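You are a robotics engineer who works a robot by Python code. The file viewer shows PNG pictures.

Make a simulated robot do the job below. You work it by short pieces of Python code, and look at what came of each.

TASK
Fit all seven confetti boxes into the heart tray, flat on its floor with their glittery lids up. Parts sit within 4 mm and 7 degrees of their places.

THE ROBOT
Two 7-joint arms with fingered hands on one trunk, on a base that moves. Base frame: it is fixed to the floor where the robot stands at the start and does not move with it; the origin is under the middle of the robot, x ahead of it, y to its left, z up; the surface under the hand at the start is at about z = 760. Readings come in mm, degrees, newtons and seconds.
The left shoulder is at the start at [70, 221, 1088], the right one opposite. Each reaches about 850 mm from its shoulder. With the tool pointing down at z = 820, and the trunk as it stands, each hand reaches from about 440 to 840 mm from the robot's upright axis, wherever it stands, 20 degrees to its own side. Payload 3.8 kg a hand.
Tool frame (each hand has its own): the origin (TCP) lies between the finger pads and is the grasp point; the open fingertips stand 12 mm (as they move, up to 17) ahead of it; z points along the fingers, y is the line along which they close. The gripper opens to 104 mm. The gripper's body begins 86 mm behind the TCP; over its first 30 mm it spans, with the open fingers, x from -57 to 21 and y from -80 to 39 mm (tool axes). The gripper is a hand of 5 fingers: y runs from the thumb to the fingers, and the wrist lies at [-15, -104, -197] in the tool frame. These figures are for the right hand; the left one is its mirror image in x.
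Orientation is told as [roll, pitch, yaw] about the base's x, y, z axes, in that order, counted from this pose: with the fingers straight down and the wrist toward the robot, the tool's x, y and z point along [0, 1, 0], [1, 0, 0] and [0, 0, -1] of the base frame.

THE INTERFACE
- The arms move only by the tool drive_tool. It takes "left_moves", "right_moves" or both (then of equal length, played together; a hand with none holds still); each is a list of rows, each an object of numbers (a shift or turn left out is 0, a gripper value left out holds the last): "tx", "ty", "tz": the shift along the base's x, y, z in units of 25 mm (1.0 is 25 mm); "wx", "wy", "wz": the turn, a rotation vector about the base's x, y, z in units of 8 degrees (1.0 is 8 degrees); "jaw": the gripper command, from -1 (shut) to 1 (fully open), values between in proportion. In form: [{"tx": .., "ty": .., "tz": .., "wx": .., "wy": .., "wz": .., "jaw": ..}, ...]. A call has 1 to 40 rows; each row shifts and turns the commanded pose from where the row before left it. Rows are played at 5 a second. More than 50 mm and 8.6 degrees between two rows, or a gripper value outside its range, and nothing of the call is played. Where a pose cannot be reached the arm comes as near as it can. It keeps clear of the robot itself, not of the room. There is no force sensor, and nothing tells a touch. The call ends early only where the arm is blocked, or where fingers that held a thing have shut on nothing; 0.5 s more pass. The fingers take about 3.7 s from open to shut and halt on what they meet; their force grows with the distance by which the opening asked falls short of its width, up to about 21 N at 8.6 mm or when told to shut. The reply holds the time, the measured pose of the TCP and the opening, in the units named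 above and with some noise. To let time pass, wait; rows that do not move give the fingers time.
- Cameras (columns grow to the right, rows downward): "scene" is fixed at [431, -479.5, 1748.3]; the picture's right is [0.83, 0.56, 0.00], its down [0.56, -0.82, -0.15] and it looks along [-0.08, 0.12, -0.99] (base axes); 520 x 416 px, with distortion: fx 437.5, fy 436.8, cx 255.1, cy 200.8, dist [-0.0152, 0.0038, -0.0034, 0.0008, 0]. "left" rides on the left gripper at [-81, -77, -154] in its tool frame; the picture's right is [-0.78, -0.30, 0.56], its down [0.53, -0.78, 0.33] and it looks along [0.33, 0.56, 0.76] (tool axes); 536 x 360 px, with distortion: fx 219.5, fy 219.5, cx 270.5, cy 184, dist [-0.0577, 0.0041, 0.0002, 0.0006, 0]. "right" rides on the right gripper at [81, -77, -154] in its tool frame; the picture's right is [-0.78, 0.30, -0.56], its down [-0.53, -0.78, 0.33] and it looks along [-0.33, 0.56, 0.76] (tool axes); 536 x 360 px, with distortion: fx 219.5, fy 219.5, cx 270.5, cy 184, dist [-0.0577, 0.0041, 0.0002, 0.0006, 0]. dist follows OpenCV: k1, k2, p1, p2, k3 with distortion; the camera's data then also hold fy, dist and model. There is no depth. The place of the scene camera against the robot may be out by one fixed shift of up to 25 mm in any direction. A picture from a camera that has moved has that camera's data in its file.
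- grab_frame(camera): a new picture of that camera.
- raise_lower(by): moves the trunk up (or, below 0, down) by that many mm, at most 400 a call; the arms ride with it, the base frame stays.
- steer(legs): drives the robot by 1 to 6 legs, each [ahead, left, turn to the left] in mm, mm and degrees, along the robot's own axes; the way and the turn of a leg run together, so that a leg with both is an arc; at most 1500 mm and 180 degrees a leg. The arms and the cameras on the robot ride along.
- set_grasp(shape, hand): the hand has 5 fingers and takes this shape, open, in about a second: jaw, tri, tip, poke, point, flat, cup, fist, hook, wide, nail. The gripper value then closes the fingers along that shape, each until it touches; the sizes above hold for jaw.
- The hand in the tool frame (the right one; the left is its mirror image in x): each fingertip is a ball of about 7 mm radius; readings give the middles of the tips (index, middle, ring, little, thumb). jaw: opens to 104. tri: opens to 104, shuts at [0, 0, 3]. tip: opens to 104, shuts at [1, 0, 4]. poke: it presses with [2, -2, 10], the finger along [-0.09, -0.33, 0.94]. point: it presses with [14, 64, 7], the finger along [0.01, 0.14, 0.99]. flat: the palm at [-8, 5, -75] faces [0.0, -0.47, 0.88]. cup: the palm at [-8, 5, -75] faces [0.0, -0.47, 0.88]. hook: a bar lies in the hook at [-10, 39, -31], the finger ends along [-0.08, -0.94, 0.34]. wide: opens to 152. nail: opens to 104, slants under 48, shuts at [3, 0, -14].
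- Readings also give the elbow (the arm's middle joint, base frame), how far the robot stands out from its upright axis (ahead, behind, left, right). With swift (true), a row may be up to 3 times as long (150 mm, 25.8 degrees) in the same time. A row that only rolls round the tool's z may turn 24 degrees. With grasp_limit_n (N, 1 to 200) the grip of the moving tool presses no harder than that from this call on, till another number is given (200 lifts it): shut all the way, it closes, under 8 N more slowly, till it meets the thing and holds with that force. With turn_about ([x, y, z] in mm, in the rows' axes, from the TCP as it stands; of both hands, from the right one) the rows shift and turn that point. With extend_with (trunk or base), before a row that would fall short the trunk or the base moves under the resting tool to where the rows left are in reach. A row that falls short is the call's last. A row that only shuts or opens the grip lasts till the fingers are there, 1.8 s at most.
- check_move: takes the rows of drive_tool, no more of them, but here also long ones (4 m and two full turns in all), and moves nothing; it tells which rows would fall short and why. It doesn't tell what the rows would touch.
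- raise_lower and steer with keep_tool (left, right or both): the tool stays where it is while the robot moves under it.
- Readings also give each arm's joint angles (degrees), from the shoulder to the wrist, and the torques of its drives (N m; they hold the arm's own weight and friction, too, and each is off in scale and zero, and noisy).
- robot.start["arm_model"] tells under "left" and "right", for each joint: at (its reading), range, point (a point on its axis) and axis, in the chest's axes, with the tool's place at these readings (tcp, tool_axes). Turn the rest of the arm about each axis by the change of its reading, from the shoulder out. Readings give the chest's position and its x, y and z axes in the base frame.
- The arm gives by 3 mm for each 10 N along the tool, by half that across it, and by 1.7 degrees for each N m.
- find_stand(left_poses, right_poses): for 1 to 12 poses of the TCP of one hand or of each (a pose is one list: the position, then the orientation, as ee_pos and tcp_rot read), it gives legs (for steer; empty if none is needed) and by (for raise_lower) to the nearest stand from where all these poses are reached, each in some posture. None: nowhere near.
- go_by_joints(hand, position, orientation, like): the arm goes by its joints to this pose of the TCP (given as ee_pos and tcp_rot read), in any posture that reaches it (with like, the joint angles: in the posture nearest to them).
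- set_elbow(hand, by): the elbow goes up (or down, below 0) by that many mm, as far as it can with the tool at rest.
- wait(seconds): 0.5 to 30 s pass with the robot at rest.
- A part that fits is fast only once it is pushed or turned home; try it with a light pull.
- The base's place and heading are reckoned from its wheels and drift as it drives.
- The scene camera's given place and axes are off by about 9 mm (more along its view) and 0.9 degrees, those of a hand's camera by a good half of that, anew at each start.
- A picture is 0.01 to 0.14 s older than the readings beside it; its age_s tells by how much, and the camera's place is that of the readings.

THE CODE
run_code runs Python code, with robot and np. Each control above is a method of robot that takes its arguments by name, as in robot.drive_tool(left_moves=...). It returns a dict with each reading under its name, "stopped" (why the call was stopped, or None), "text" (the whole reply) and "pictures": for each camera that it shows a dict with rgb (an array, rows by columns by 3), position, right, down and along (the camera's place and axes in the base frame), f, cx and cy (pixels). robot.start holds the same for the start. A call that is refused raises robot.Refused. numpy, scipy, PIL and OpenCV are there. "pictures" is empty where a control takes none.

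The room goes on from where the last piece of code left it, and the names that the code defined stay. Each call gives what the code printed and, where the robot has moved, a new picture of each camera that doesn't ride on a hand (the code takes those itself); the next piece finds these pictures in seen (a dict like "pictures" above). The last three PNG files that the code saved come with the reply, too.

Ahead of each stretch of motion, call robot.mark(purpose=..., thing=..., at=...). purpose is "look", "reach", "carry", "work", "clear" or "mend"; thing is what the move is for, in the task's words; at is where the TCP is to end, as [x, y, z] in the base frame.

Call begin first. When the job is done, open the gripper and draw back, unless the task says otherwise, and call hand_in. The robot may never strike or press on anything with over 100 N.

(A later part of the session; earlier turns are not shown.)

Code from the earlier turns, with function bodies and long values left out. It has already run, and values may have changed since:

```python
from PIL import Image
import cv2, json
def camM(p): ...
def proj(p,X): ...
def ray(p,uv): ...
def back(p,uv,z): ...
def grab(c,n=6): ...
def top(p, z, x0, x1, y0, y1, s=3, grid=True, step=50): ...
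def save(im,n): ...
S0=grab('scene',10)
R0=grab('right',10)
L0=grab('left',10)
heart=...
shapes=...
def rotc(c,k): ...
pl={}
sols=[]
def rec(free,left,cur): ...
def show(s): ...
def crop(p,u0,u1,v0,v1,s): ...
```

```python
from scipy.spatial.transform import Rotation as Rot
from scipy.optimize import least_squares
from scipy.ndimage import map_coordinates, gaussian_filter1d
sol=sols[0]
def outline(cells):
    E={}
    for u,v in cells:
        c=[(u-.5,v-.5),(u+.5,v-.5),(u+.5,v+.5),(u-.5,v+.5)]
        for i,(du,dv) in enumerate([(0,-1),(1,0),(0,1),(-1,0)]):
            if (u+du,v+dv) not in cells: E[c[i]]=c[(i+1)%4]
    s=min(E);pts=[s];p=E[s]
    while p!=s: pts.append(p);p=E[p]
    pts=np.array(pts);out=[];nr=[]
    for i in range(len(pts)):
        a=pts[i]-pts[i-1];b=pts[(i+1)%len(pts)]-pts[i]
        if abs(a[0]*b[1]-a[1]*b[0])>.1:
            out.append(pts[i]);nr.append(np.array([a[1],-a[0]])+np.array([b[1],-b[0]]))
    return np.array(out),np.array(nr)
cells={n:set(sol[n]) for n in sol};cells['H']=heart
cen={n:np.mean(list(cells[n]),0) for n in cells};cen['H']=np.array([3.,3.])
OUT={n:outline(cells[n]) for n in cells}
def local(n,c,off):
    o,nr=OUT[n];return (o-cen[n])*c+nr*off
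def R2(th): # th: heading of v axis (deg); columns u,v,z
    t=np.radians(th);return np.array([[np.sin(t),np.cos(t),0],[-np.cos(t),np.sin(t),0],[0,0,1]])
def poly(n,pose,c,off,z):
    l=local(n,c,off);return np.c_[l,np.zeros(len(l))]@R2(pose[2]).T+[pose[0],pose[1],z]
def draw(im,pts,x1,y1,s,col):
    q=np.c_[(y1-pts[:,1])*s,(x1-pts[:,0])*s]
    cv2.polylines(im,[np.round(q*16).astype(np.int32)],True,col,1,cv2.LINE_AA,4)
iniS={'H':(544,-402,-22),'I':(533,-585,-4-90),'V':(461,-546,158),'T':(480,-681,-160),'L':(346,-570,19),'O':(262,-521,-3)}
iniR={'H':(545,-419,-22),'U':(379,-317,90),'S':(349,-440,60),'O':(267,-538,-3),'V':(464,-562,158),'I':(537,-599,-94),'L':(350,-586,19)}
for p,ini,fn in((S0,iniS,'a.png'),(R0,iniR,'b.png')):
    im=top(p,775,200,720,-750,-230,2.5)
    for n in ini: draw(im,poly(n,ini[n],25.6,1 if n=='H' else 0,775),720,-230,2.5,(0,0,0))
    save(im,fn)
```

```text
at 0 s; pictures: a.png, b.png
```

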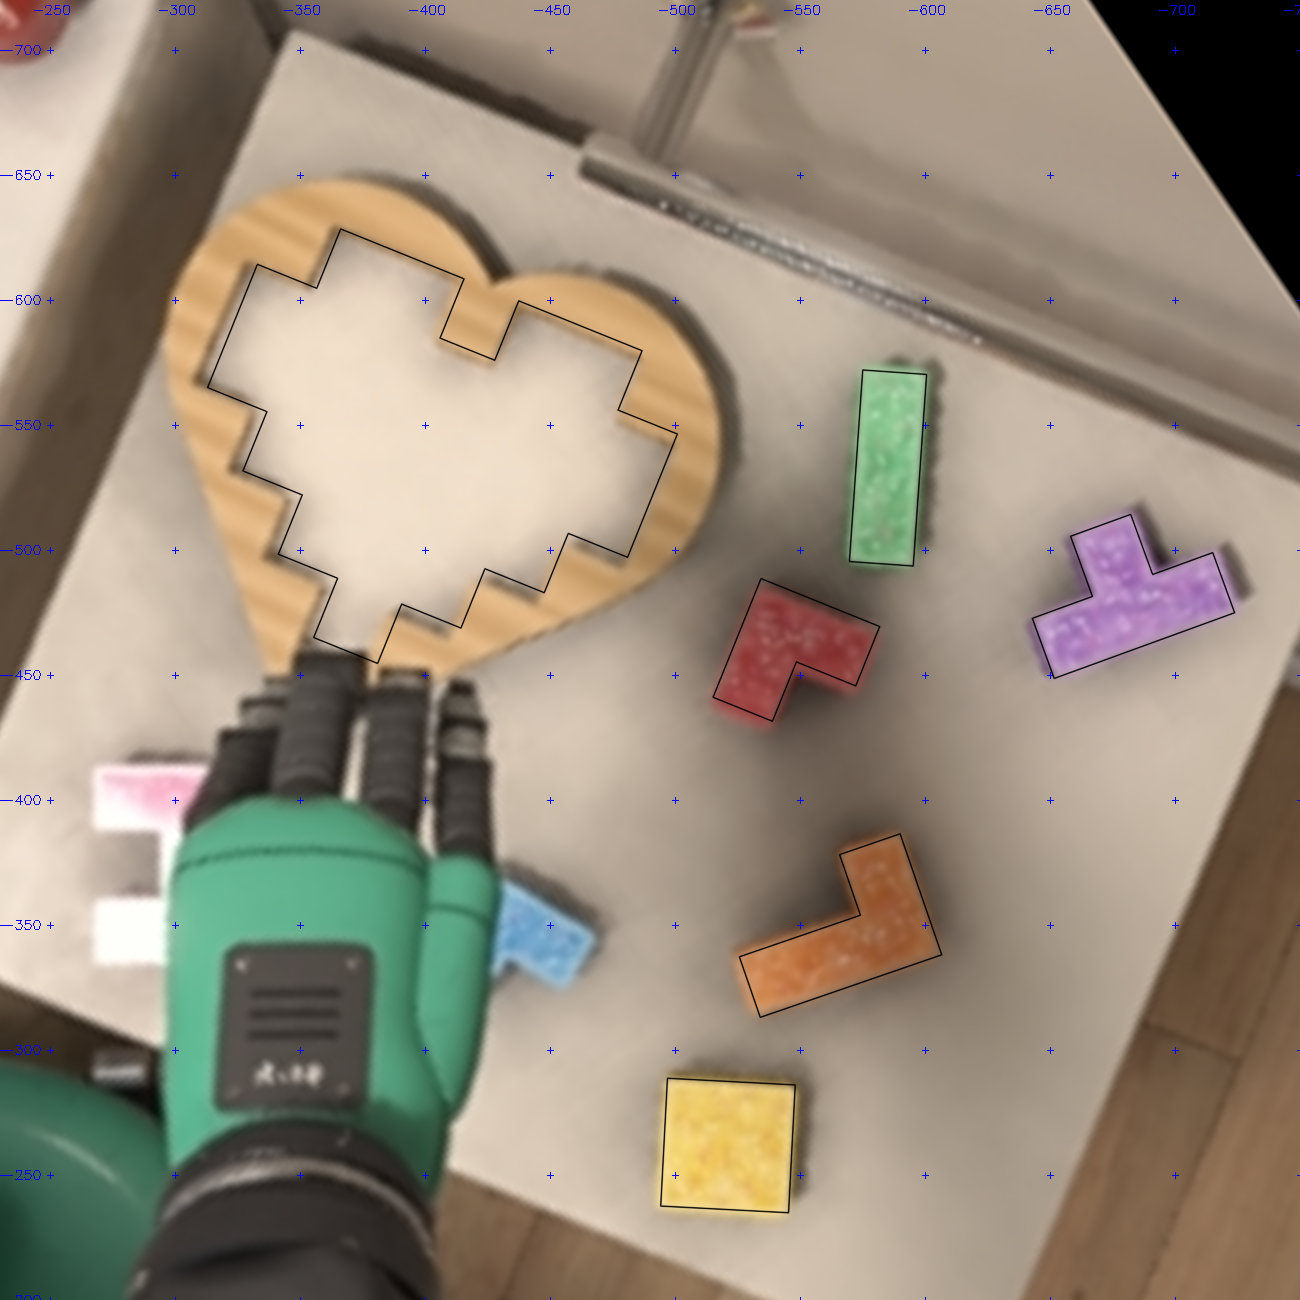

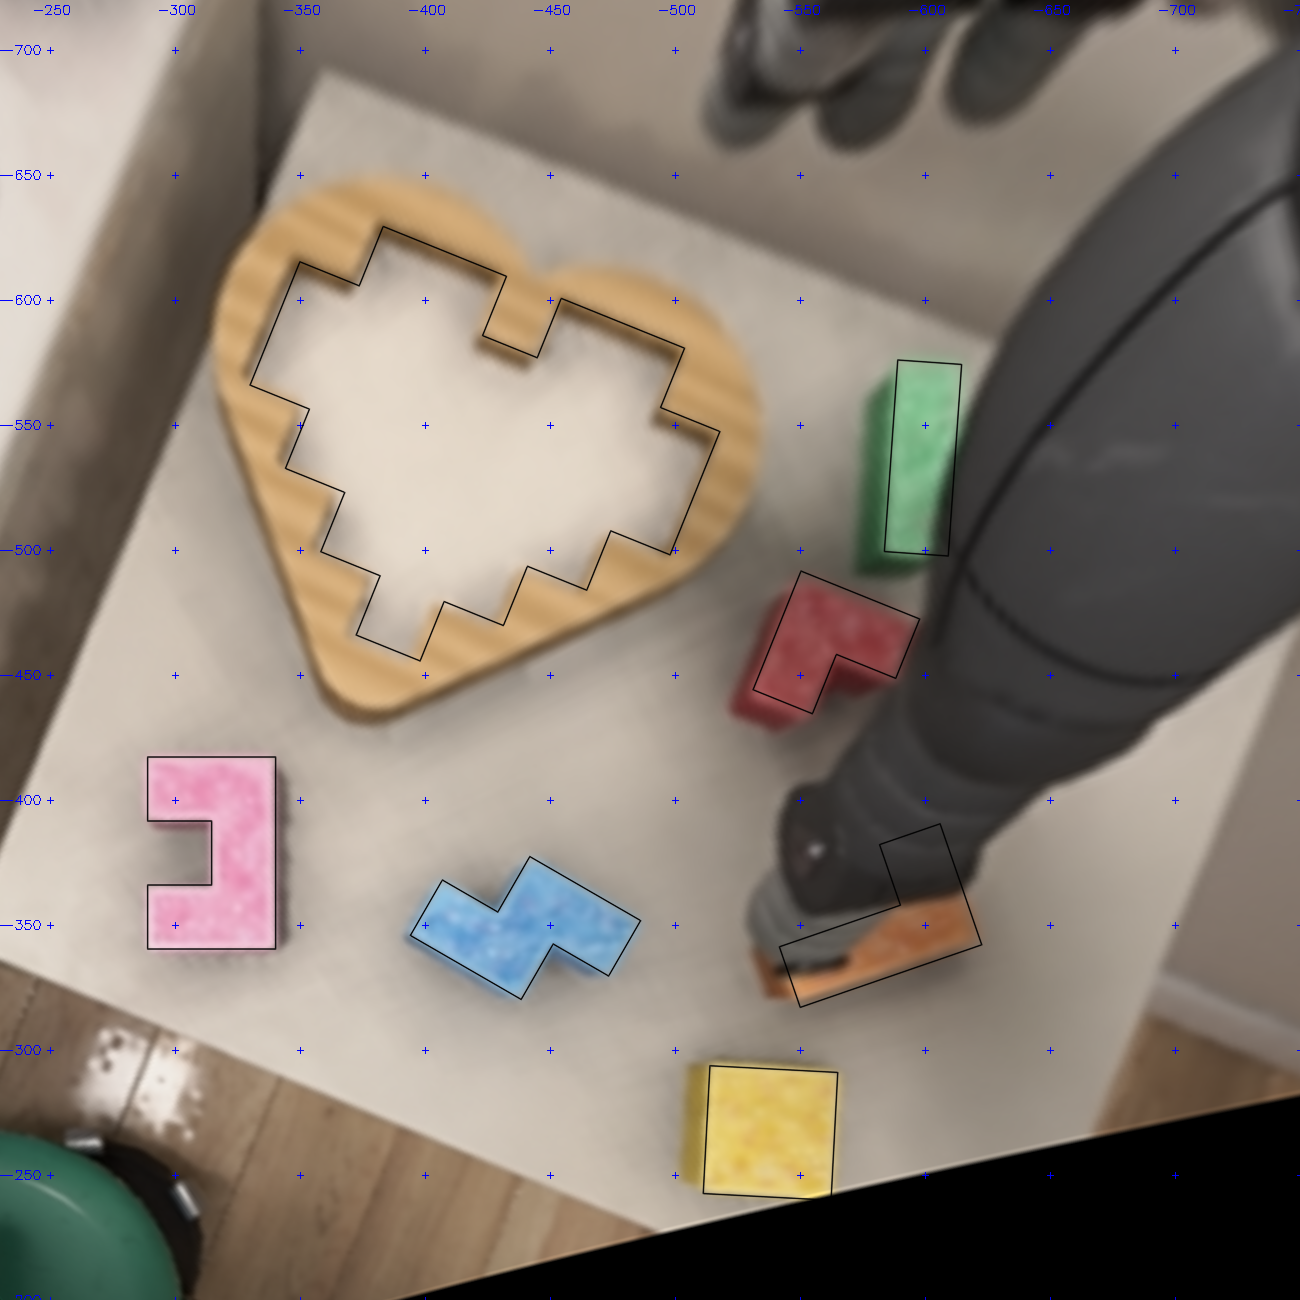

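```python
from matplotlib.path import Path as _P
```

```text
Traceback (most recent call last):
  File "code6", line 2, in <module>
    from matplotlib.path import Path as _P
ModuleNotFoundError: No module named 'matplotlib'
at 0 s; pictures: none, as the robot has not moved
```

```python
def inpoly(pts,pg):
    x,y=pts[:,0][:,None],pts[:,1][:,None];a=pg;b=np.roll(pg,-1,0)
    c=((a[:,1]>y)!=(b[:,1]>y))&(x<(b[:,0]-a[:,0])*(y-a[:,1])/(b[:,1]-a[:,1]+1e-12)+a[:,0])
    return c.sum(1)%2==1
X={'c':np.array([25.3]),'offH':np.array([1.]),'offP':np.array([-.3]),'zt':np.array([760.]),'hp':np.array([22.]),'zr':np.array([782.]),'zf':np.array([774.]),
   'scene':np.zeros(6),'right':np.zeros(6),'left':np.zeros(6)}
def adj(p,d):
    K,D,R,t=camM(p);q=dict(p)
    t=t+d[:3]@R;R=Rot.from_rotvec(np.radians(d[3:])).as_matrix().T@R
    q['position']=t;q['right'],q['down'],q['along']=R
    return q
def vcam(v,X):
    d=X[v['cam']]+X.get('v_'+v['id'],0)
    return adj(v['p'],d)
def prism(k,X,v=None):
    # instance k: 'H', 'U0' on the table, 'U1..' in the tray, 'Uh..' in the hand
    n=k[0];c=X['c'][0]
    if n=='H': return poly(n,X[k],c,X['offH'][0],X['zr'][0]),poly(n,X[k],c,X['offH'][0],X['zf'][0])
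    if k[1]=='h':
        q=X[k];l=local(n,c,X['offP'][0]);R=Rot.from_rotvec(np.radians([q[4],q[5],0])).as_matrix()@R2(q[2]);o=np.array([q[0],q[1],q[3]])
        return np.c_[l,np.zeros(len(l))]@R.T+o,np.c_[l,np.full(len(l),-X['hp'][0])]@R.T+o
    z=X['zt'][0] if k[1]=='0' else X['zf'][0]
    return poly(n,X[k],c,X['offP'][0],z+X['hp'][0]),poly(n,X[k],c,X['offP'][0],z)
def edges(k,X):
    T,B=prism(k,X);A=np.r_[T,B,T];Bb=np.r_[np.roll(T,-1,0),np.roll(B,-1,0),B];return A,Bb
def handmask(p,cam,extra=(),dil=3,thr=95):
    im=cv2.GaussianBlur(p['rgb'],(0,0),0.8);mx=im.max(2);mn=im.min(2)
    m=((mx<thr)&((mx-mn)<0.16*mx+3)).astype(np.uint8)
    m=cv2.morphologyEx(m,cv2.MORPH_OPEN,np.ones((4,4),np.uint8))
    m=cv2.morphologyEx(m,cv2.MORPH_CLOSE,np.ones((7,7),np.uint8))
    if cam=='right': cv2.fillPoly(m,[np.array([(315,150),(335,145),(380,172),(450,235),(536,230),(536,360),(385,360),(340,260),(315,190)])],1)
    for e in extra: cv2.fillPoly(m,[np.array(e,np.int32)],1)
    return cv2.dilate(m,np.ones((2*dil+1,2*dil+1),np.uint8))
def hidden(Q,t,objs,X):
    d=t-Q;d/=d[:,2:3];h=np.zeros(len(Q),bool)
    for k in objs:
        T,B=prism(k,X);z1=T[:,2].mean();z0=B[:,2].mean()
        if k[0]=='H':
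            ins=inpoly(Q,poly('H',X[k],X['c'][0],3,0));low=Q[:,2]<z1-1
            h|=ins&low&~inpoly(Q+d*(z1-Q[:,2:3]),T)
            for z in np.linspace(X['zt'][0],z1,5):
                h|=~ins&(Q[:,2]<z-1)&inpoly(Q+d*(z-Q[:,2:3]),cv2.convexHull(poly('H',X[k],X['c'][0],14,0)[:,:2].astype(np.float32))[:,0])
            continue
        for f in np.linspace(0,1,10):
            Pg=B+(T-B)*f;o=Pg.mean(0);nn=(T-B)[0];nn=nn/np.linalg.norm(nn)
            s=((o-Q)@nn)/(d@nn)
            h|=(s>1.5)&inpoly(Q+d*s[:,None],Pg)
    return h
def measure(v,X,rng=3.0,ming=4.0):
    p=vcam(v,X);t=p['position'];im=v['p']['rgb'];H,W=im.shape[:2];M={}
    for k in v['objs']:
        T,B=prism(k,X);n=len(T);A,Bb=edges(k,X);rows=[]
        e=np.roll(T,-1,0)-T;up=(T-B)[0];no=np.cross(e,up);no/=np.linalg.norm(no,axis=1,keepdims=True)
        if k[0]=='H': no=-no
        front=((t-T)*no).sum(1)>0
        for i in range(3*n):
            j=i%n;kind=i//n
            if kind==1 and not front[j]: continue
            if kind==2 and front[j]==front[j-1]: continue
            a,b=proj(p,np.array([A[i],Bb[i]]));L=np.linalg.norm(b-a)
            if L<7 or L>2000: continue
            m=max(2,int((L-5)/2.5));f=np.linspace(2.5/L,1-2.5/L,m)
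            Q=A[i]+f[:,None]*(Bb[i]-A[i]);uv=proj(p,Q);tg=(b-a)/L;nr=np.array([-tg[1],tg[0]])
            r=rng
            if kind<2 and front[j]:
                w=abs((proj(p,(T[j]+T[(j+1)%n])/2)-proj(p,(B[j]+B[(j+1)%n])/2))@nr)
                if w<2.8 and (kind==1 or w>0.6) and rng<=3: continue
                if w>=2.8: r=min(rng,max(1.5,w/2))
            ob=v['objs']+v.get('occ',[])
            ok=~hidden(Q,t,ob,X)
            dq=(Bb[i]-A[i])/L*2
            ok&=~hidden(Q+dq,t,ob,X)&~hidden(Q-dq,t,ob,X)
            ok&=(uv[:,0]>4)&(uv[:,0]<W-5)&(uv[:,1]>4)&(uv[:,1]<H-5)
            for q,ff in zip(uv[ok],f[ok]):
                if v['mask'][int(round(q[1])),int(round(q[0]))]: continue
                s=np.arange(-r-1.5,r+1.51,.25)
                pp=(q+s[:,None,None]*nr+np.array([-1,0,1])[None,:,None]*tg).astype(np.float32)
                pr=cv2.remap(im,pp[...,0],pp[...,1],cv2.INTER_CUBIC).mean(1)
                g=np.linalg.norm(gaussian_filter1d(pr,2,axis=0,order=1),axis=1)*4
                pk=[x for x in range(6,len(s)-6) if g[x]>=g[x-1] and g[x]>g[x+1] and g[x]>ming]
                if not pk: continue
                x=max(pk,key=lambda x:g[x]*np.exp(-.5*(s[x]/r)**2))
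                ds=.25*.5*(g[x-1]-g[x+1])/(g[x-1]-2*g[x]+g[x+1])
                o=q+nr*(s[x]+ds);rows.append([i,ff,o[0],o[1],nr[0],nr[1],min(1,g[x]/20)*(0.6 if kind==1 else 1)])
        if rows: M[k]=np.array(rows)
    v['M']=M
def resv(v,X):
    p=vcam(v,X);out={}
    for k,m in v['M'].items():
        A,B=edges(k,X);i=m[:,0].astype(int);Q=A[i]+m[:,1:2]*(B[i]-A[i])
        out[k]=((proj(p,Q)-m[:,2:4])*m[:,4:6]).sum(1)*m[:,6]
    return out
PRI={'scene':(0,np.array([15,15,18,.9,.9,.9])),'right':(0,np.array([3,3,4,.4,.4,.4])),'left':(0,np.array([3,3,4,.4,.4,.4])),'zt':(760,4.)}
EXTRA=[]
def solve(views,keys,verbose=True):
    sz=[len(X[k]) for k in keys];ix=np.r_[0,np.cumsum(sz)]
    def un(x):
        Y=dict(X)
        for k,a,b in zip(keys,ix,ix[1:]): Y[k]=x[a:b]
        return Y
    def rv(v,Y):
        r=np.concatenate(list(resv(v,Y).values())+[np.zeros(0)])/0.5
        return np.sign(r)*np.sqrt(np.log1p(r*r))
    def pri(Y):
        r=[np.zeros(0)]
        for k in keys:
            if k in PRI: r.append((Y[k]-PRI[k][0])/PRI[k][1])
            elif k.startswith('v_'): r.append(Y[k]/np.array([.3,.3,.3,.08,.08,.08]))
            else: r.append((Y[k]-X[k])/20)
        for f in EXTRA: r.append(f(Y))
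        return np.concatenate(r)
    def f(x):
        Y=un(x);return np.concatenate([rv(v,Y) for v in views]+[pri(Y)])
    G=('c','offH','offP','zt','hp','zr','zf')
    def jac(x):
        Y=un(x);r0=[rv(v,Y) for v in views]+[pri(Y)];o=np.r_[0,np.cumsum([len(a) for a in r0])];J=np.zeros((o[-1],len(x)))
        for k,a,b in zip(keys,ix,ix[1:]):
            for j in range(a,b):
                y=x.copy();y[j]+=1e-4;Y=un(y)
                for vi,v in enumerate(views):
                    if k in G or k==v['cam'] or k=='v_'+v['id'] or k in v['M']: J[o[vi]:o[vi+1],j]=(rv(v,Y)-r0[vi])/1e-4
                J[o[-2]:,j]=(pri(Y)-r0[-1])/1e-4
        return J
    s=least_squares(f,np.concatenate([X[k] for k in keys]),jac,x_scale='jac',max_nfev=12)
    X.update(un(s.x));sd=np.sqrt(np.diag(np.linalg.pinv(s.jac.T@s.jac)))
    if verbose:
        for k,a,b in zip(keys,ix,ix[1:]): print(k,np.round(X[k],2),'+-',np.round(sd[a:b],2))
        for v in views: print(v['id'],{k:(len(r),round(float(np.median(abs(r))*1.48),2)) for k,r in resv(v,X).items()})
def overlay(v,fn,s=5,box=None,lines=True):
    p=vcam(v,X);im=v['p']['rgb'].copy();H,W=im.shape[:2]
    if box is None:
        uv=np.concatenate([proj(p,prism(k,X)[0]) for k in v['objs']])
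        box=[int(max(0,uv[:,0].min()-25)),int(min(W,uv[:,0].max()+25)),int(max(0,uv[:,1].min()-25)),int(min(H,uv[:,1].max()+25))]
    u0,u1,v0,v1=box;s=min(s,max(1,int(1500/max(u1-u0,v1-v0))))
    o=np.clip(cv2.resize(im[v0:v1,u0:u1],None,fx=s,fy=s,interpolation=cv2.INTER_CUBIC),0,255).astype(np.uint8)
    cvt=lambda q:((q-[u0,v0]+.5)*s-.5)
    for k in v['objs'] if lines else []:
        A,B=edges(k,X)
        for a,b in zip(A,B):
            Q=a+np.linspace(0,1,max(3,int(np.linalg.norm(b-a)/1.2)))[:,None]*(b-a);h=hidden(Q,p['position'],v['objs']+v.get('occ',[]),X)
            for q in cvt(proj(p,Q[~h])):
                if 0<=q[0]<o.shape[1]-1 and 0<=q[1]<o.shape[0]-1: cv2.circle(o,(int(round(q[0])),int(round(q[1]))),1,(0,0,255),-1)
        if k in v.get('M',{}):
            for q in cvt(v['M'][k][:,2:4]): cv2.circle(o,(int(round(q[0])),int(round(q[1]))),1,(0,255,0),-1)
    save(o,fn)
# initial values
for n,q in iniR.items():
    uv=proj(R0,[[q[0],q[1],775]]);w=back(R0,uv,782)[0];X[n if n=='H' else n+'0']=np.array([w[0],w[1],q[2]],float)
X['H']+=[-1,2.5,0];X['T0']=np.array([478,-692,-160.])
K_,D_,R_,t_=camM(S0);X['scene'][:3]=R_@np.array([1,-14,0.])
VS={'id':'S0','cam':'scene','p':S0,'objs':['H','I0','V0','T0','L0','O0','S0'],'mask':handmask(S0,'scene',[[(205,190),(240,155),(285,190),(298,215),(296,230),(280,247),(250,235)]],2)}
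VR={'id':'R0','cam':'right','p':R0,'objs':['H','I0','V0','L0','O0','S0','U0'],'mask':handmask(R0,'right',[[(226,295),(240,280),(262,300),(240,311),(228,309)]],2)}
VL={'id':'L0','cam':'left','p':L0,'objs':['H'],'mask':np.zeros((360,536),np.uint8)}
views=[VS,VR,VL]
GL=['c','offH','offP','zt','hp','zr','zf'];P0=[n+'0' for n in 'USOLVIT']
import time;t0=time.time()
for it,rg in enumerate([3,3,2,1.5]):
    for v in views: measure(v,X,rg)
    solve(views,(GL if it else [])+['scene','right','left','H']+P0,it==3)
print(time.time()-t0)
overlay(VS,'a.png');overlay(VR,'b.png');overlay(VL,'c.png',8,[430,536,40,180])
```

```text
c [25.77] +- [0.25]
offH [1.23] +- [0.28]
offP [-0.02] +- [0.14]
zt [759.8] +- [3.51]
hp [22.27] +- [1.08]
zr [788.78] +- [3.69]
zf [776.02] +- [3.92]
scene [-4.15  6.29 16.38 -0.38 -0.26 -0.37] +- [9.53 9.7  7.06 0.59 0.57 0.32]
right [-0.19  0.2  -3.56 -0.05 -0.08  0.15] +- [2.51 2.49 3.08 0.29 0.25 0.29]
left [ 0.31 -1.05  2.14 -0.12  0.1  -0.15] +- [2.66 2.5  3.1  0.31 0.32 0.3 ]
H [ 538.12 -412.42  -23.07] +- [3.21 3.   0.32]
U0 [ 375.67 -314.53   90.48] +- [2.73 2.7  0.52]
S0 [ 345.71 -436.26   59.19] +- [2.81 2.99 0.7 ]
O0 [ 265.16 -533.22   -3.99] +- [3.15 3.55 0.67]
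L0 [ 348.75 -579.53   18.26] +- [3.04 3.83 0.66]
V0 [ 457.03 -556.07  158.46] +- [3.07 3.69 0.91]
I0 [ 531.15 -594.06  -94.14] +- [3.44 4.   0.75]
T0 [ 480.67 -689.81 -159.16] +- [3.4  4.71 0.75]
S0 {'H': (31, 0.15), 'I0': (14, 0.08), 'V0': (22, 0.1), 'T0': (26, 0.17), 'L0': (21, 0.11), 'O0': (21, 0.09), 'S0': (5, 0.19)}
R0 {'H': (27, 0.3), 'I0': (23, 0.13), 'V0': (17, 0.15), 'L0': (13, 0.13), 'O0': (39, 0.12), 'S0': (18, 0.1), 'U0': (40, 0.08)}
L0 {'H': (67, 0.17)}
9.87235403060913
at 0 s; pictures: a.png, b.png, c.png
```

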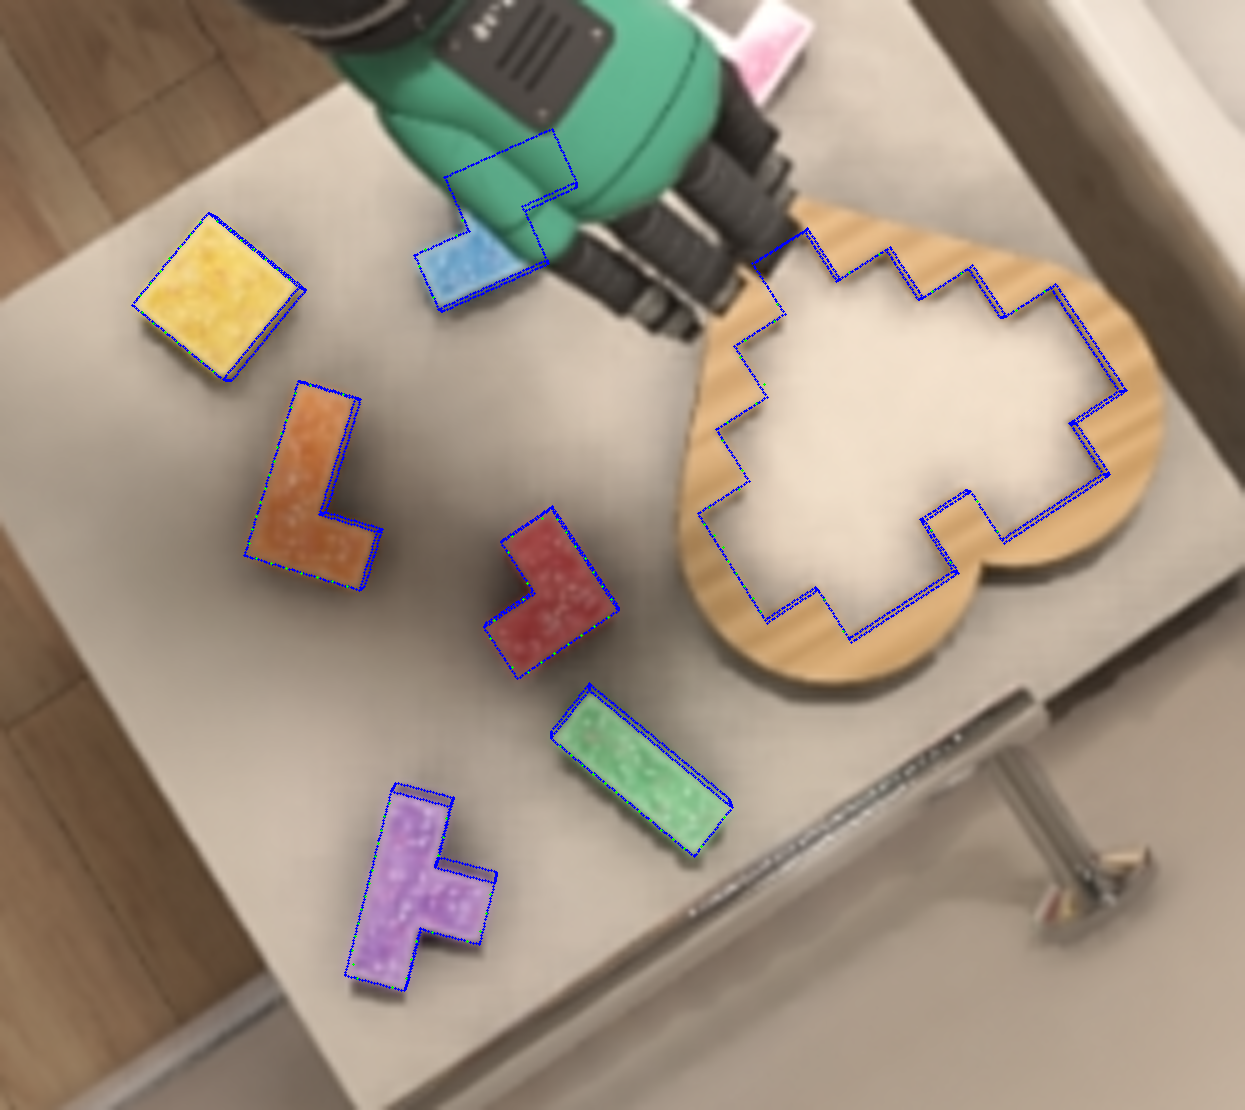

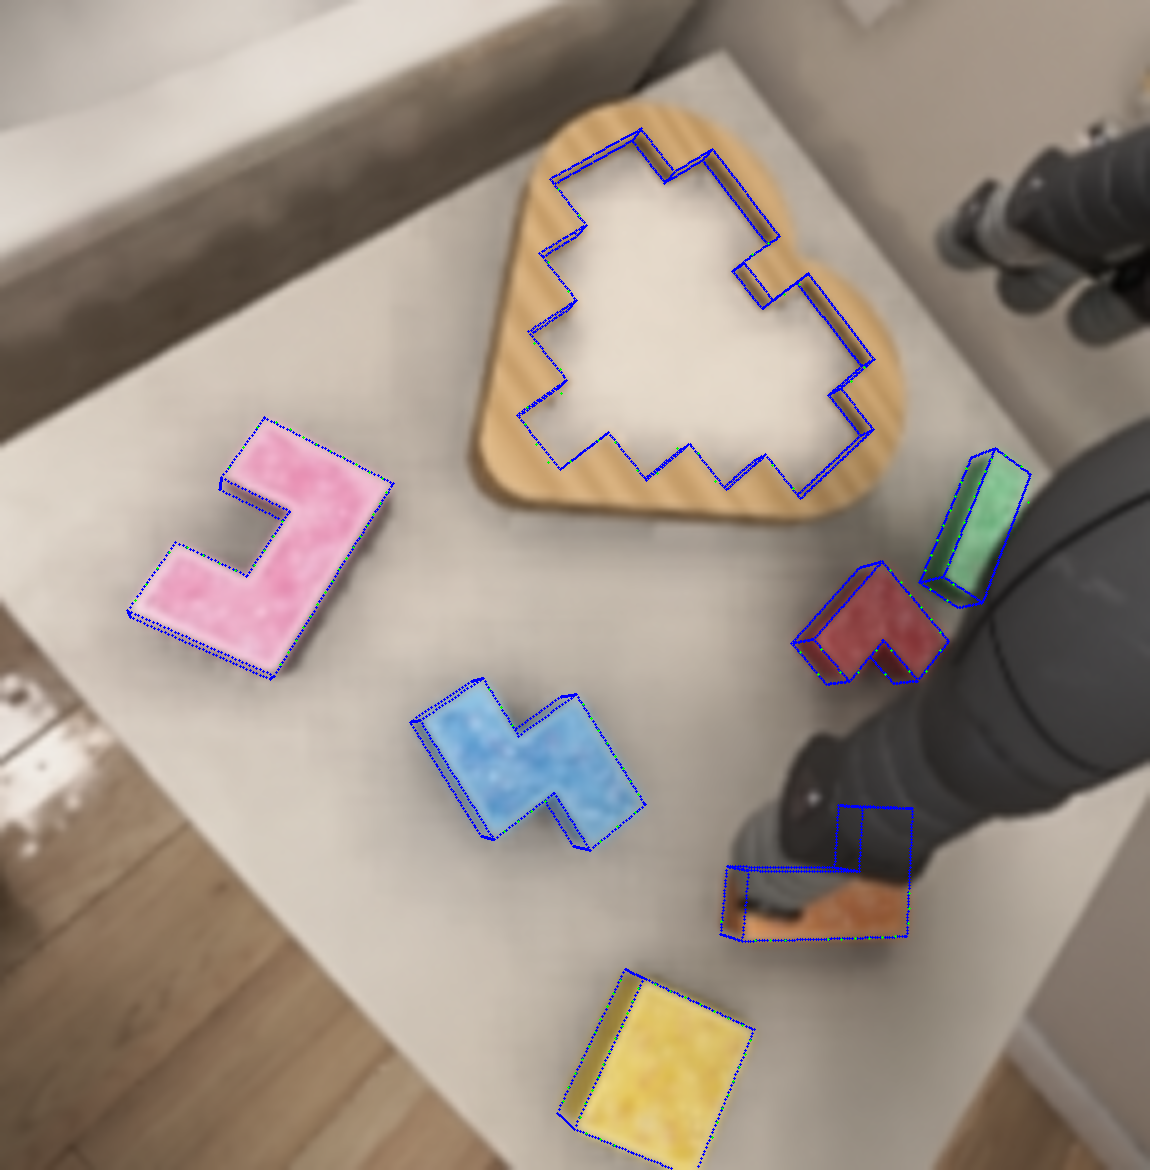

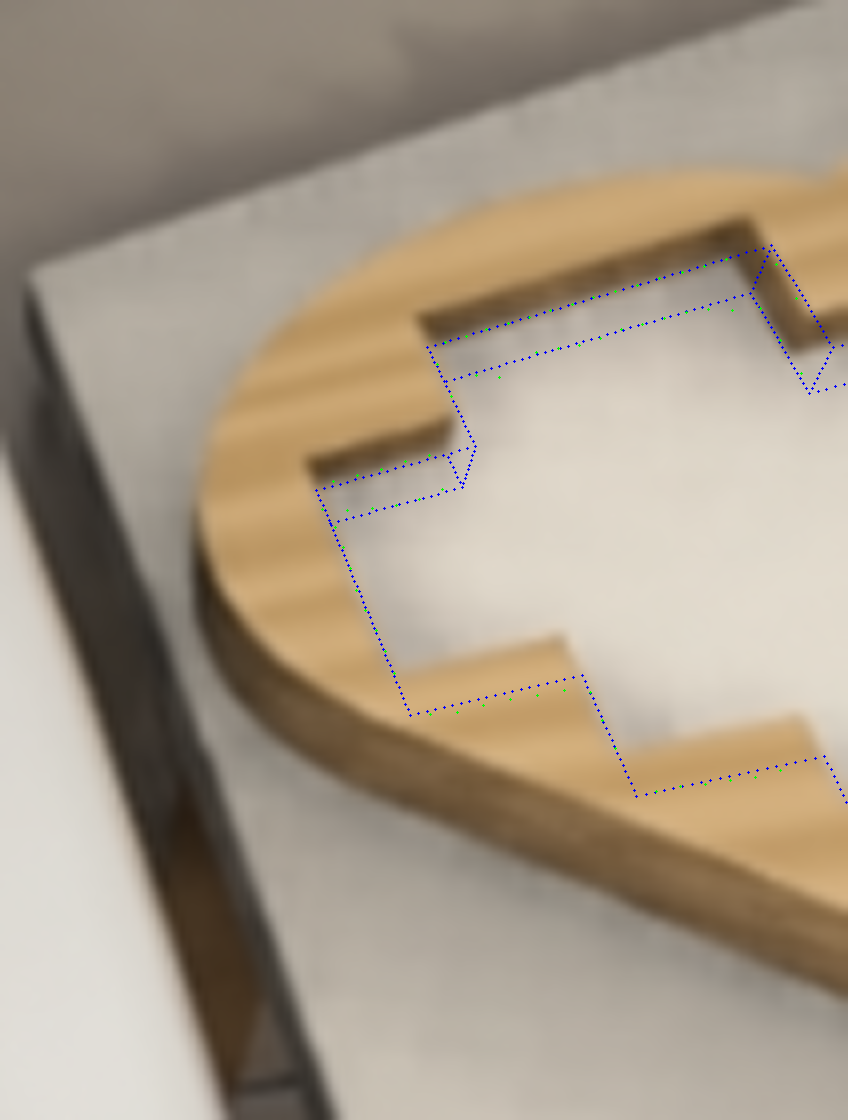

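```python
def seed(v,key,pairs):
    def f(d):
        Y=dict(X);Y[key]=d;p=vcam(v,Y)
        return np.r_[np.concatenate([proj(p,np.array(Q))-uv for Q,uv in pairs]),d/PRI.get(key,(0,1))[1]*.3]
    X[key]=least_squares(f,X[key]).x
def hc(u,v,du,dv): return R2(X['H'][2])@np.array([(u-3)*X['c'][0]+du,(v-3)*X['c'][0]+dv,0])+[X['H'][0],X['H'][1],X['zr'][0]]
cv=lambda x,y:np.array([430+(x+.5)/8-.5,40+(y+.5)/8-.5])
X['zf'][0]=X['zr'][0]-10
seed(VL,'left',[(hc(.5,5.5,-1,1),cv(415,316)),(hc(2.5,5.5,1,1),cv(750,215)),(hc(-.5,4.5,-1,1),cv(303,459)),(hc(.5,2.5,-1,-1),cv(563,634)),(hc(1.5,1.5,-1,-1),cv(803,713))])
for it,rg in enumerate([2,2,1.5,1.5]):
    for v in views: measure(v,X,rg)
    solve(views,GL+['scene','right','left','H']+P0,it==3)
overlay(VL,'c.png',8,[430,536,40,180])
def tri(obs):
    A=np.zeros((3,3));b=np.zeros(3)
    for p,uv in obs:
        t,d=ray(p,uv);M=np.eye(3)-np.outer(d[0],d[0]);A+=M;b+=M@t
    x=np.linalg.solve(A,b);return np.round(x,1),[np.round(proj(p,x)-uv,1) for p,uv in obs]
ps,pr,pL=[vcam(v,X) for v in views]
s6=lambda x,y:np.array([150+(x+.5)/6-.5,190+(y+.5)/6-.5]);r6=lambda x,y:np.array([90+(x+.5)/6-.5,120+(y+.5)/6-.5]);t3=lambda x,y:np.array([(x+.5)/3-.5,(y+.5)/3-.5])
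print('table corner',tri([(ps,s6(1466,578)),(pr,r6(815,95)),(pL,cv(28,272))]))
print('table corner2',tri([(ps,t3(886,420)),(pr,t3(193,677)),(pL,t3(1533,917))]))
print('rail mount',tri([(ps,s6(1250,1005)),(pr,r6(1375,140))]))
print('rail end',tri([(ps,s6(1178,772)),(pr,r6(1255,200))]))
print('tile corner',tri([(ps,t3(1382,1003)),(pr,t3(1050,110))]),tri([(ps,t3(1176,928)),(pr,t3(765,392)),(pL,t3(1392,63))]))
print('bottle top',tri([(ps,t3(1455,707)),(pr,t3(729,12))]))
print('sink corner',tri([(ps,t3(935,350)),(pr,t3(100,588)),(pL,t3(1455,965))]))
```

```text
c [25.84] +- [0.25]
offH [0.65] +- [0.23]
offP [-0.06] +- [0.13]
zt [759.47] +- [3.5]
hp [22.17] +- [1.07]
zr [787.51] +- [3.67]
zf [776.42] +- [3.8]
scene [-0.35  8.93 14.67 -0.46 -0.27 -0.19] +- [9.54 9.7  7.03 0.59 0.57 0.31]
right [ 1.06 -1.02 -1.47  0.11  0.13  0.28] +- [2.5  2.47 2.96 0.28 0.25 0.28]
left [ 0.48  1.03  0.45 -0.21  0.01  0.03] +- [2.62 2.47 2.97 0.29 0.29 0.28]
H [ 543.   -414.36  -23.22] +- [3.16 2.98 0.3 ]
U0 [ 380.51 -316.     90.41] +- [2.64 2.64 0.52]
S0 [ 350.4  -437.72   59.13] +- [2.74 2.96 0.7 ]
O0 [ 269.66 -534.53   -4.17] +- [3.07 3.53 0.66]
L0 [ 353.25 -581.21   18.1 ] +- [2.99 3.82 0.65]
V0 [ 461.82 -558.05  158.31] +- [3.03 3.68 0.9 ]
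I0 [ 536.07 -596.39  -94.32] +- [3.4  4.   0.74]
T0 [ 485.1  -692.2  -159.36] +- [3.37 4.71 0.74]
S0 {'H': (31, 0.18), 'I0': (14, 0.09), 'V0': (22, 0.12), 'T0': (26, 0.15), 'L0': (21, 0.11), 'O0': (21, 0.08), 'S0': (5, 0.14)}
R0 {'H': (31, 0.3), 'I0': (23, 0.14), 'V0': (17, 0.19), 'L0': (13, 0.1), 'O0': (39, 0.14), 'S0': (18, 0.09), 'U0': (40, 0.08)}
L0 {'H': (75, 0.09)}
table corner (array([ 712.8, -360.4,  757.5]), [array([-0.1,  0.3]), array([-0.3, -0.3]), array([ 0.3, -0. ])])
table corner2 (array([ 347.4, -207.8,  753.4]), [array([-0.9, -0.1]), array([-0.8, -0.5]), array([-0.8, -1.5])])
rail mount (array([ 665.9, -519.8,  972. ]), [array([ 1.1, -0.4]), array([0.4, 0.8])])
rail end (array([ 613.6, -481.2,  964.4]), [array([-1.3,  0.5]), array([-0.5, -1.1])])
tile corner (array([ 711.6, -412.5, 1134.6]), [array([-0.4,  0.3]), array([-0.2, -0.4])]) (array([ 710.6, -410.5,  838.6]), [array([ 0.4, -0.2]), array([-0.6,  1.1]), array([-0.5, -1.8])])
bottle top (array([ 701. , -254.2, 1059.6]), [array([ 0.3, -0.4]), array([0.3, 0.4])])
sink corner (array([ 355.5, -166.4,  826. ]), [array([-0.5,  0.6]), array([-3.9,  0.1]), array([-0.3, -3.3])])
at 0 s; pictures: c.png
```

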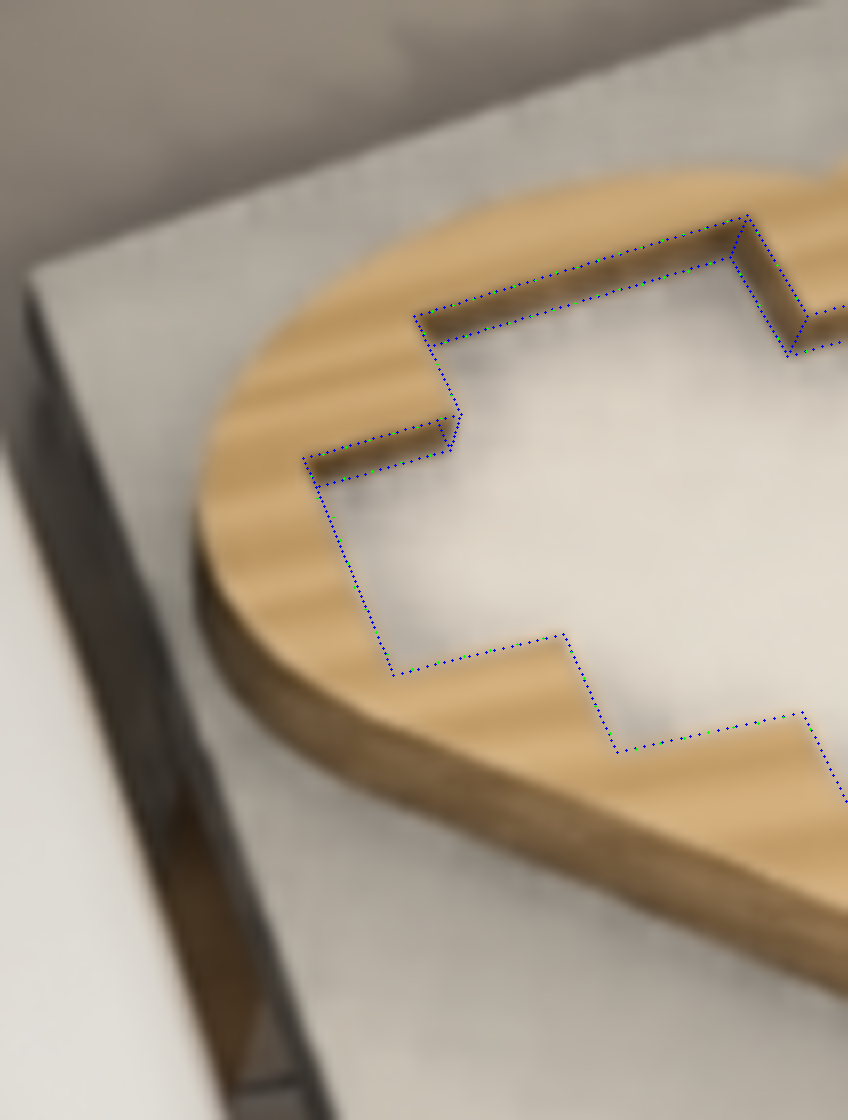

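```python
RT0=np.array([[0,1,0],[1,0,0],[0,0,-1.]]).T
def RT(rpy): return Rot.from_euler('xyz',rpy,degrees=True).as_matrix()@RT0
def RPY(R): return Rot.from_matrix(R@RT0.T).as_euler('xyz',degrees=True)
def row(p0,r0,p1,r1,w=None):
    d=(np.array(p1,float)-p0)/25;wv=np.degrees(Rot.from_matrix(RT(r1)@RT(r0).T).as_rotvec())/8
    o=dict(tx=d[0],ty=d[1],tz=d[2],wx=wv[0],wy=wv[1],wz=wv[2])
    if w is not None:o['jaw']=np.clip(w/52-1,-1,1)
    return {k:float(x) for k,x in o.items()}
def chk(poses,start):
    rows=[];p,r=np.array(start[0],float),np.array(start[1],float)
    for p1,r1 in poses:
        p1=np.array(p1,float);r1=np.array(r1,float);n=int(abs(r1-r).max()//45)+1
        for i in range(n): rows.append(row(p+(p1-p)*i/n,r+(r1-r)*i/n,p+(p1-p)*(i+1)/n,r+(r1-r)*(i+1)/n))
        p,r=p1,r1
    return robot.check_move(right_moves=rows)
def onp(k,u,v,z):
    l=(np.array([u,v])-cen[k[0]])*X['c'][0];return R2(X[k][2])@np.r_[l,0]+[X[k][0],X[k][1],z]
def tuv(P): return (np.asarray(P)-[X['H'][0],X['H'][1],0])@R2(X['H'][2])
GP={'V':(.5,4.15,90),'U':(3,4,0),'I':(1,3,-90),'L':(2,2,-90),'O':(5,2.5,0),'S':(6,3.5,0),'T':(3,1,90)}
st=(robot.start['right_ee_pos'],robot.start['right_tcp_rot'])
wrap=lambda a:(a+180)%360-180
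for n,(u,v,a) in GP.items():
    ro=-12 if n=='V' else 0
    A=(onp(n+'0',u,v,780),[ro,0,wrap(X[n+'0'][2]+a)]);B=(onp('H',u,v,797),[ro,0,wrap(X['H'][2]+a)])
    r=chk([A,B],st);print(n,np.round(A[0]),np.round(A[1]),np.round(B[0]),np.round(B[1]),r['text'])
# fingertips in the hand picture
def tipsview(p,rd,fn,s=6,box=(190,340,140,330)):
    q=adj(p,X['right']);R=RT(rd['right_tcp_rot']);u0,u1,v0,v1=box
    o=np.clip(cv2.resize(p['rgb'][v0:v1,u0:u1],None,fx=s,fy=s,interpolation=cv2.INTER_CUBIC)*1.2,0,255).astype(np.uint8)
    for t in rd['right_fingertips']:
        W=R@t+rd['right_ee_pos'];d=W-q['position'];d/=np.linalg.norm(d);a=np.cross(d,[0,0,1]);a/=np.linalg.norm(a);b=np.cross(d,a)
        for an in np.linspace(0,6.28,40):
            z=(proj(q,W+7*(a*np.cos(an)+b*np.sin(an)))-[u0,v0]+.5)*s-.5;cv2.circle(o,(int(z[0]),int(z[1])),1,(255,0,0),-1)
    save(o,fn)
tipsview(R0,robot.start,'a.png')
```

```text
V [ 465. -564.  780.] [ -12.    0. -112.] [ 596. -367.  797.] [-12.   0.  67.] every row is in reach
right fingertips at the last pose, as now bent (base frame): [[613.0, -312.0, 793.0], [629.0, -318.0, 796.0], [644.0, -324.0, 803.0], [653.0, -330.0, 825.0], [572.0, -422.0, 795.0]]
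U [ 381. -326.  780.] [ 0.  0. 90.] [ 567. -425.  797.] [  0.   0. -23.] every row is in reach
right fingertips at the last pose, as now bent (base frame): [[622.0, -442.0, 794.0], [616.0, -458.0, 793.0], [609.0, -474.0, 798.0], [601.0, -487.0, 817.0], [512.0, -402.0, 795.0]]
I [ 536. -596.  780.] [  0.   0. 176.] [ 563. -367.  797.] [   0.    0. -113.] right hand would fall short: row 3, 4, 5, 6, 7 (row 3: joint 3, 6 at its end (1 is at the shoulder); short by 32.0 mm and 14.0 degrees; another posture of the arm reaches the last pose; with extend_with the robot looks for a place from which the rows are in reach)
right fingertips at the last pose, as now bent (base frame): [[545.0, -423.0, 794.0], [529.0, -417.0, 793.0], [514.0, -411.0, 797.0], [501.0, -403.0, 816.0], [586.0, -313.0, 795.0]]
L [ 345. -577.  780.] [  0.   0. -72.] [ 529. -380.  797.] [   0.    0. -113.] every row is in reach
right fingertips at the last pose, as now bent (base frame): [[511.0, -437.0, 794.0], [495.0, -431.0, 793.0], [480.0, -424.0, 797.0], [467.0, -416.0, 816.0], [552.0, -327.0, 795.0]]
O [ 269. -547.  780.] [ 0.  0. -4.] [ 511. -457.  797.] [  0.   0. -23.] every row is in reach
right fingertips at the last pose, as now bent (base frame): [[566.0, -475.0, 794.0], [560.0, -491.0, 793.0], [553.0, -506.0, 797.0], [545.0, -519.0, 816.0], [456.0, -434.0, 795.0]]
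S [ 355. -455.  780.] [ 0.  0. 59.] [ 524. -491.  797.] [  0.   0. -23.] every row is in reach
right fingertips at the last pose, as now bent (base frame): [[579.0, -509.0, 794.0], [573.0, -525.0, 793.0], [567.0, -540.0, 797.0], [559.0, -553.0, 816.0], [469.0, -468.0, 795.0]]
T [ 479. -694.  780.] [  0.   0. -69.] [ 495. -394.  797.] [ 0.  0. 67.] every row is in reach
right fingertips at the last pose, as now bent (base frame): [[512.0, -339.0, 794.0], [528.0, -345.0, 793.0], [544.0, -351.0, 797.0], [557.0, -359.0, 816.0], [471.0, -449.0, 795.0]]
at 0 s; pictures: scene, a.png
```

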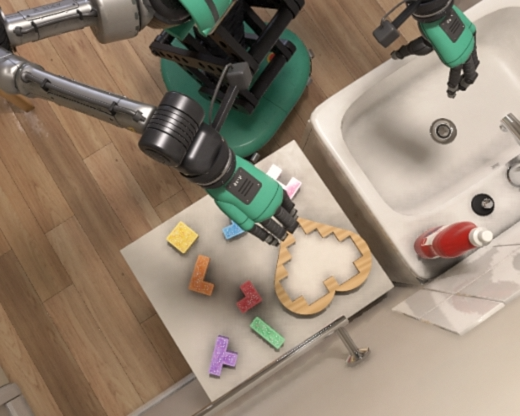

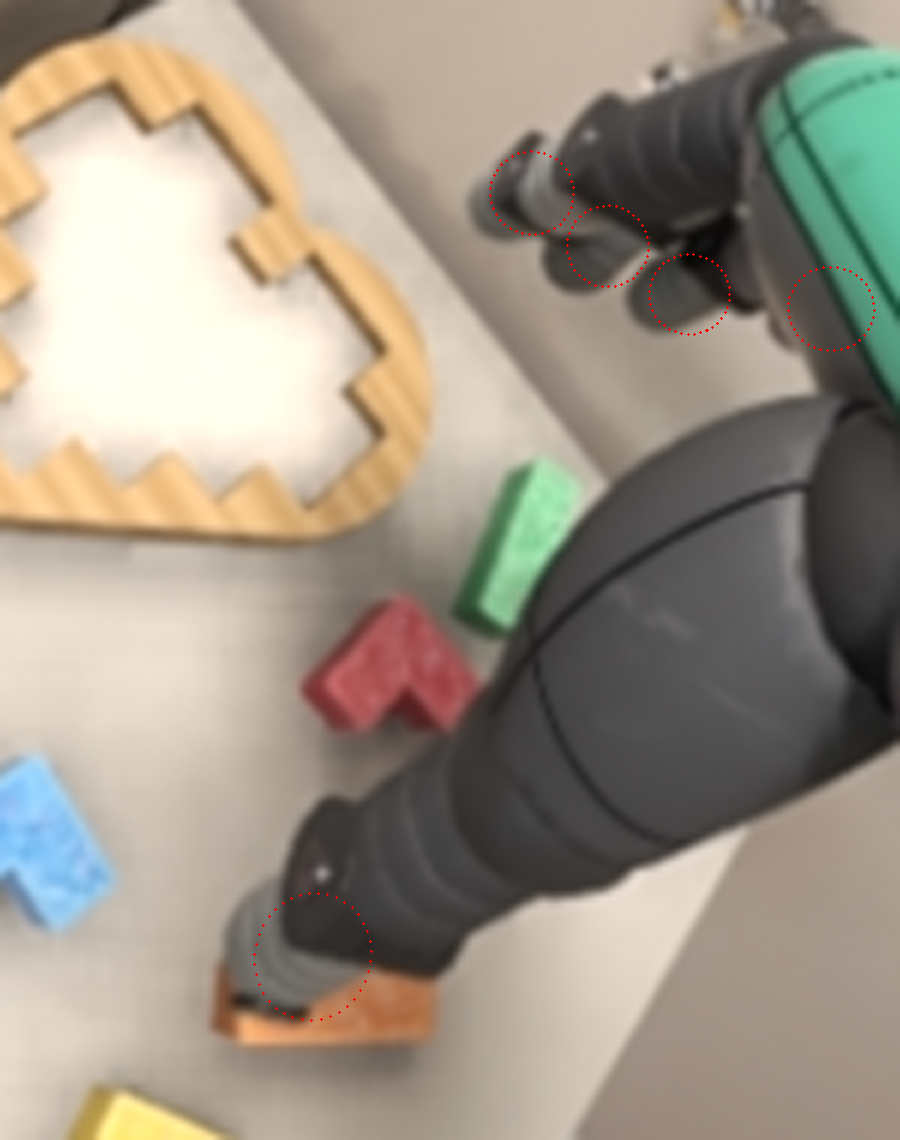

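```python
def intool(p,pos,rpy,mirror=False):
    R=RT(rpy);K,D,Rc,t=camM(p);return R.T@(t-pos),R,mirror
def tri_tool(uvr,uvl):
    A=np.zeros((3,3));b=np.zeros(3)
    for uv,h in((uvr,'right'),(uvl,'left')):
        t,d=ray(ps,t3(*uv));R=RT(robot.start[h+'_tcp_rot']);t=R.T@(t-robot.start[h+'_ee_pos']);d=R.T@d[0]
        if h=='left': t[0]*=-1;d[0]*=-1
        M=np.eye(3)-np.outer(d,d);A+=M;b+=M@t
    return np.round(np.linalg.solve(A,b))
print('cam',tri_tool((716,230),(1158,100)),'bracket root',tri_tool((648,385),(1243,25)),'cable',tri_tool((645,280),(1178,18)))
BODY=[((85,-82,-162),24),((60,-80,-163),12),((35,-78,-163),12),((60,-92,-180),6),((-15,-104,-197),45),((-15,-80,-165),36),((-15,-55,-130),38),((-15,-15,-105),40),((-15,15,-75),40),((6,50,-35),14)]
def clear(p,r):
    R=RT(r);o={'rail':1e3,'wall':1e3,'bottle':1e3}
    for c,rad in BODY:
        u,v,z=tuv(R@np.array(c)+p)
        o['rail']=min(o['rail'],np.linalg.norm([min(0,u-28),v-92,z-968])-10-rad,np.linalg.norm([u-50,min(0,v-92),z-968])-8-rad)
        o['wall']=min(o['wall'],152-v-rad)
        o['bottle']=min(o['bottle'],np.linalg.norm([u+209,v-82,max(0,z-1040)])-42-rad)
    return o
CMD={'p':np.array(robot.start['right_ee_pos'],float),'r':np.array(robot.start['right_tcp_rot'],float),'w':104.}
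from scipy.interpolate import BSpline
def plan(way,vmax=30,wmax=7.8,rnd=0.35):
    W=np.array([np.r_[CMD['p'],CMD['r']]]+[np.r_[p,r] for p,r in way],float)
    D=[W[0]]
    for i in range(1,len(W)-1):
        la=np.linalg.norm((W[i]-W[i-1])[:3]);lb=np.linalg.norm((W[i+1]-W[i])[:3]);m=rnd*min(la,lb)
        a=W[i]+(W[i-1]-W[i])*m/la;b=W[i]+(W[i+1]-W[i])*m/lb
        for t in np.linspace(0,1,9): D.append((1-t)**2*a+2*t*(1-t)*W[i]+t*t*b)
    D=np.array(D+[W[-1]]);d=np.diff(D,axis=0)
    s=np.r_[0,np.cumsum(np.maximum(np.linalg.norm(d[:,:3],axis=1)/vmax,np.linalg.norm(d[:,3:],axis=1)/wmax)+1e-9)]
    n=1
    while True:
        i=np.arange(n);sp=np.minimum(1,np.minimum(i+1,n-i)/2.5)
        if sp.sum()>=s[-1]: break
        n+=1
    ss=np.r_[0,np.cumsum(sp)]/sp.sum()*s[-1]
    return np.stack([np.interp(ss,s,D[:,j]) for j in range(6)],1)
LAST={}
def go(way,w=None,vmax=30,dry=False,wfrac=(0,1),**kw):
    Q=plan(way,vmax);cl=[clear(q[:3],q[3:]) for q in Q];cl={k:round(min(c[k] for c in cl)) for k in cl[0]}
    n=len(Q)-1
    ws=[None if w is None else CMD['w']+(w-CMD['w'])*np.clip(((i+1)/n-wfrac[0])/(wfrac[1]-wfrac[0]),0,1) for i in range(n)]
    rows=[row(Q[i,:3],Q[i,3:],Q[i+1,:3],Q[i+1,3:],ws[i]) for i in range(n)]
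    if dry:
        print(n,'rows',cl,robot.check_move(right_moves=rows)['text'].split('\n')[0]);return Q
    assert min(cl.values())>4,cl
    r=robot.drive_tool(right_moves=rows,**kw)
    CMD['p'],CMD['r']=Q[-1,:3].copy(),Q[-1,3:].copy()
    if w is not None: CMD['w']=w
    rep(r,f'{n} rows {cl}');return r
def rep(r,s=''):
    LAST.clear();LAST.update({k:v for k,v in r.items() if k!='pictures'})
    print(s,'t',r['time_s'],'stopped',r['stopped'],'\n cmd',np.round(CMD['p'],1),np.round(CMD['r'],1),'meas',r['right_ee_pos'],r['right_tcp_rot'],'w',r['right_gripper_width'],'\n tips',r['right_fingertips'],'\n q',r['right_joint angles'],'tq',r['right_joint torques'])
def grip(w,n=1,**kw):
    r=robot.drive_tool(right_moves=[{'jaw':float(np.clip(w/52-1,-1,1))}]*n,**kw);CMD['w']=w;rep(r,'grip');return r
eu=lambda:R2(X['H'][2])[:,0];ev=lambda:R2(X['H'][2])[:,1];ez=np.array([0,0,1.])
for ro in(0,-8,-12,-16,-20):
    print(ro,[{k:round(x) for k,x in clear(onp('V0',.5,4.15,z),[ro,0,-112]).items()} for z in(780,800)],[{k:round(x) for k,x in clear(onp('H',.5,4.15,z),[ro,0,67]).items()} for z in(797,)])
```

```text
cam [  85.  -88. -168.] bracket root [  23.  -77. -154.] cable [  51. -100. -174.]
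0 [{'rail': 0, 'wall': 58, 'bottle': 209}, {'rail': -11, 'wall': 58, 'bottle': 209}] [{'rail': -1, 'wall': 62, 'bottle': 53}]
-8 [{'rail': 5, 'wall': 36, 'bottle': 199}, {'rail': -15, 'wall': 36, 'bottle': 199}] [{'rail': 24, 'wall': 78, 'bottle': 56}]
-12 [{'rail': 11, 'wall': 26, 'bottle': 195}, {'rail': -5, 'wall': 26, 'bottle': 195}] [{'rail': 37, 'wall': 83, 'bottle': 58}]
-16 [{'rail': 13, 'wall': 17, 'bottle': 191}, {'rail': -4, 'wall': 17, 'bottle': 191}] [{'rail': 48, 'wall': 89, 'bottle': 60}]
-20 [{'rail': -1, 'wall': 8, 'bottle': 189}, {'rail': 3, 'wall': 8, 'bottle': 189}] [{'rail': 60, 'wall': 94, 'bottle': 62}]
at 0 s; pictures: none, as the robot has not moved
```

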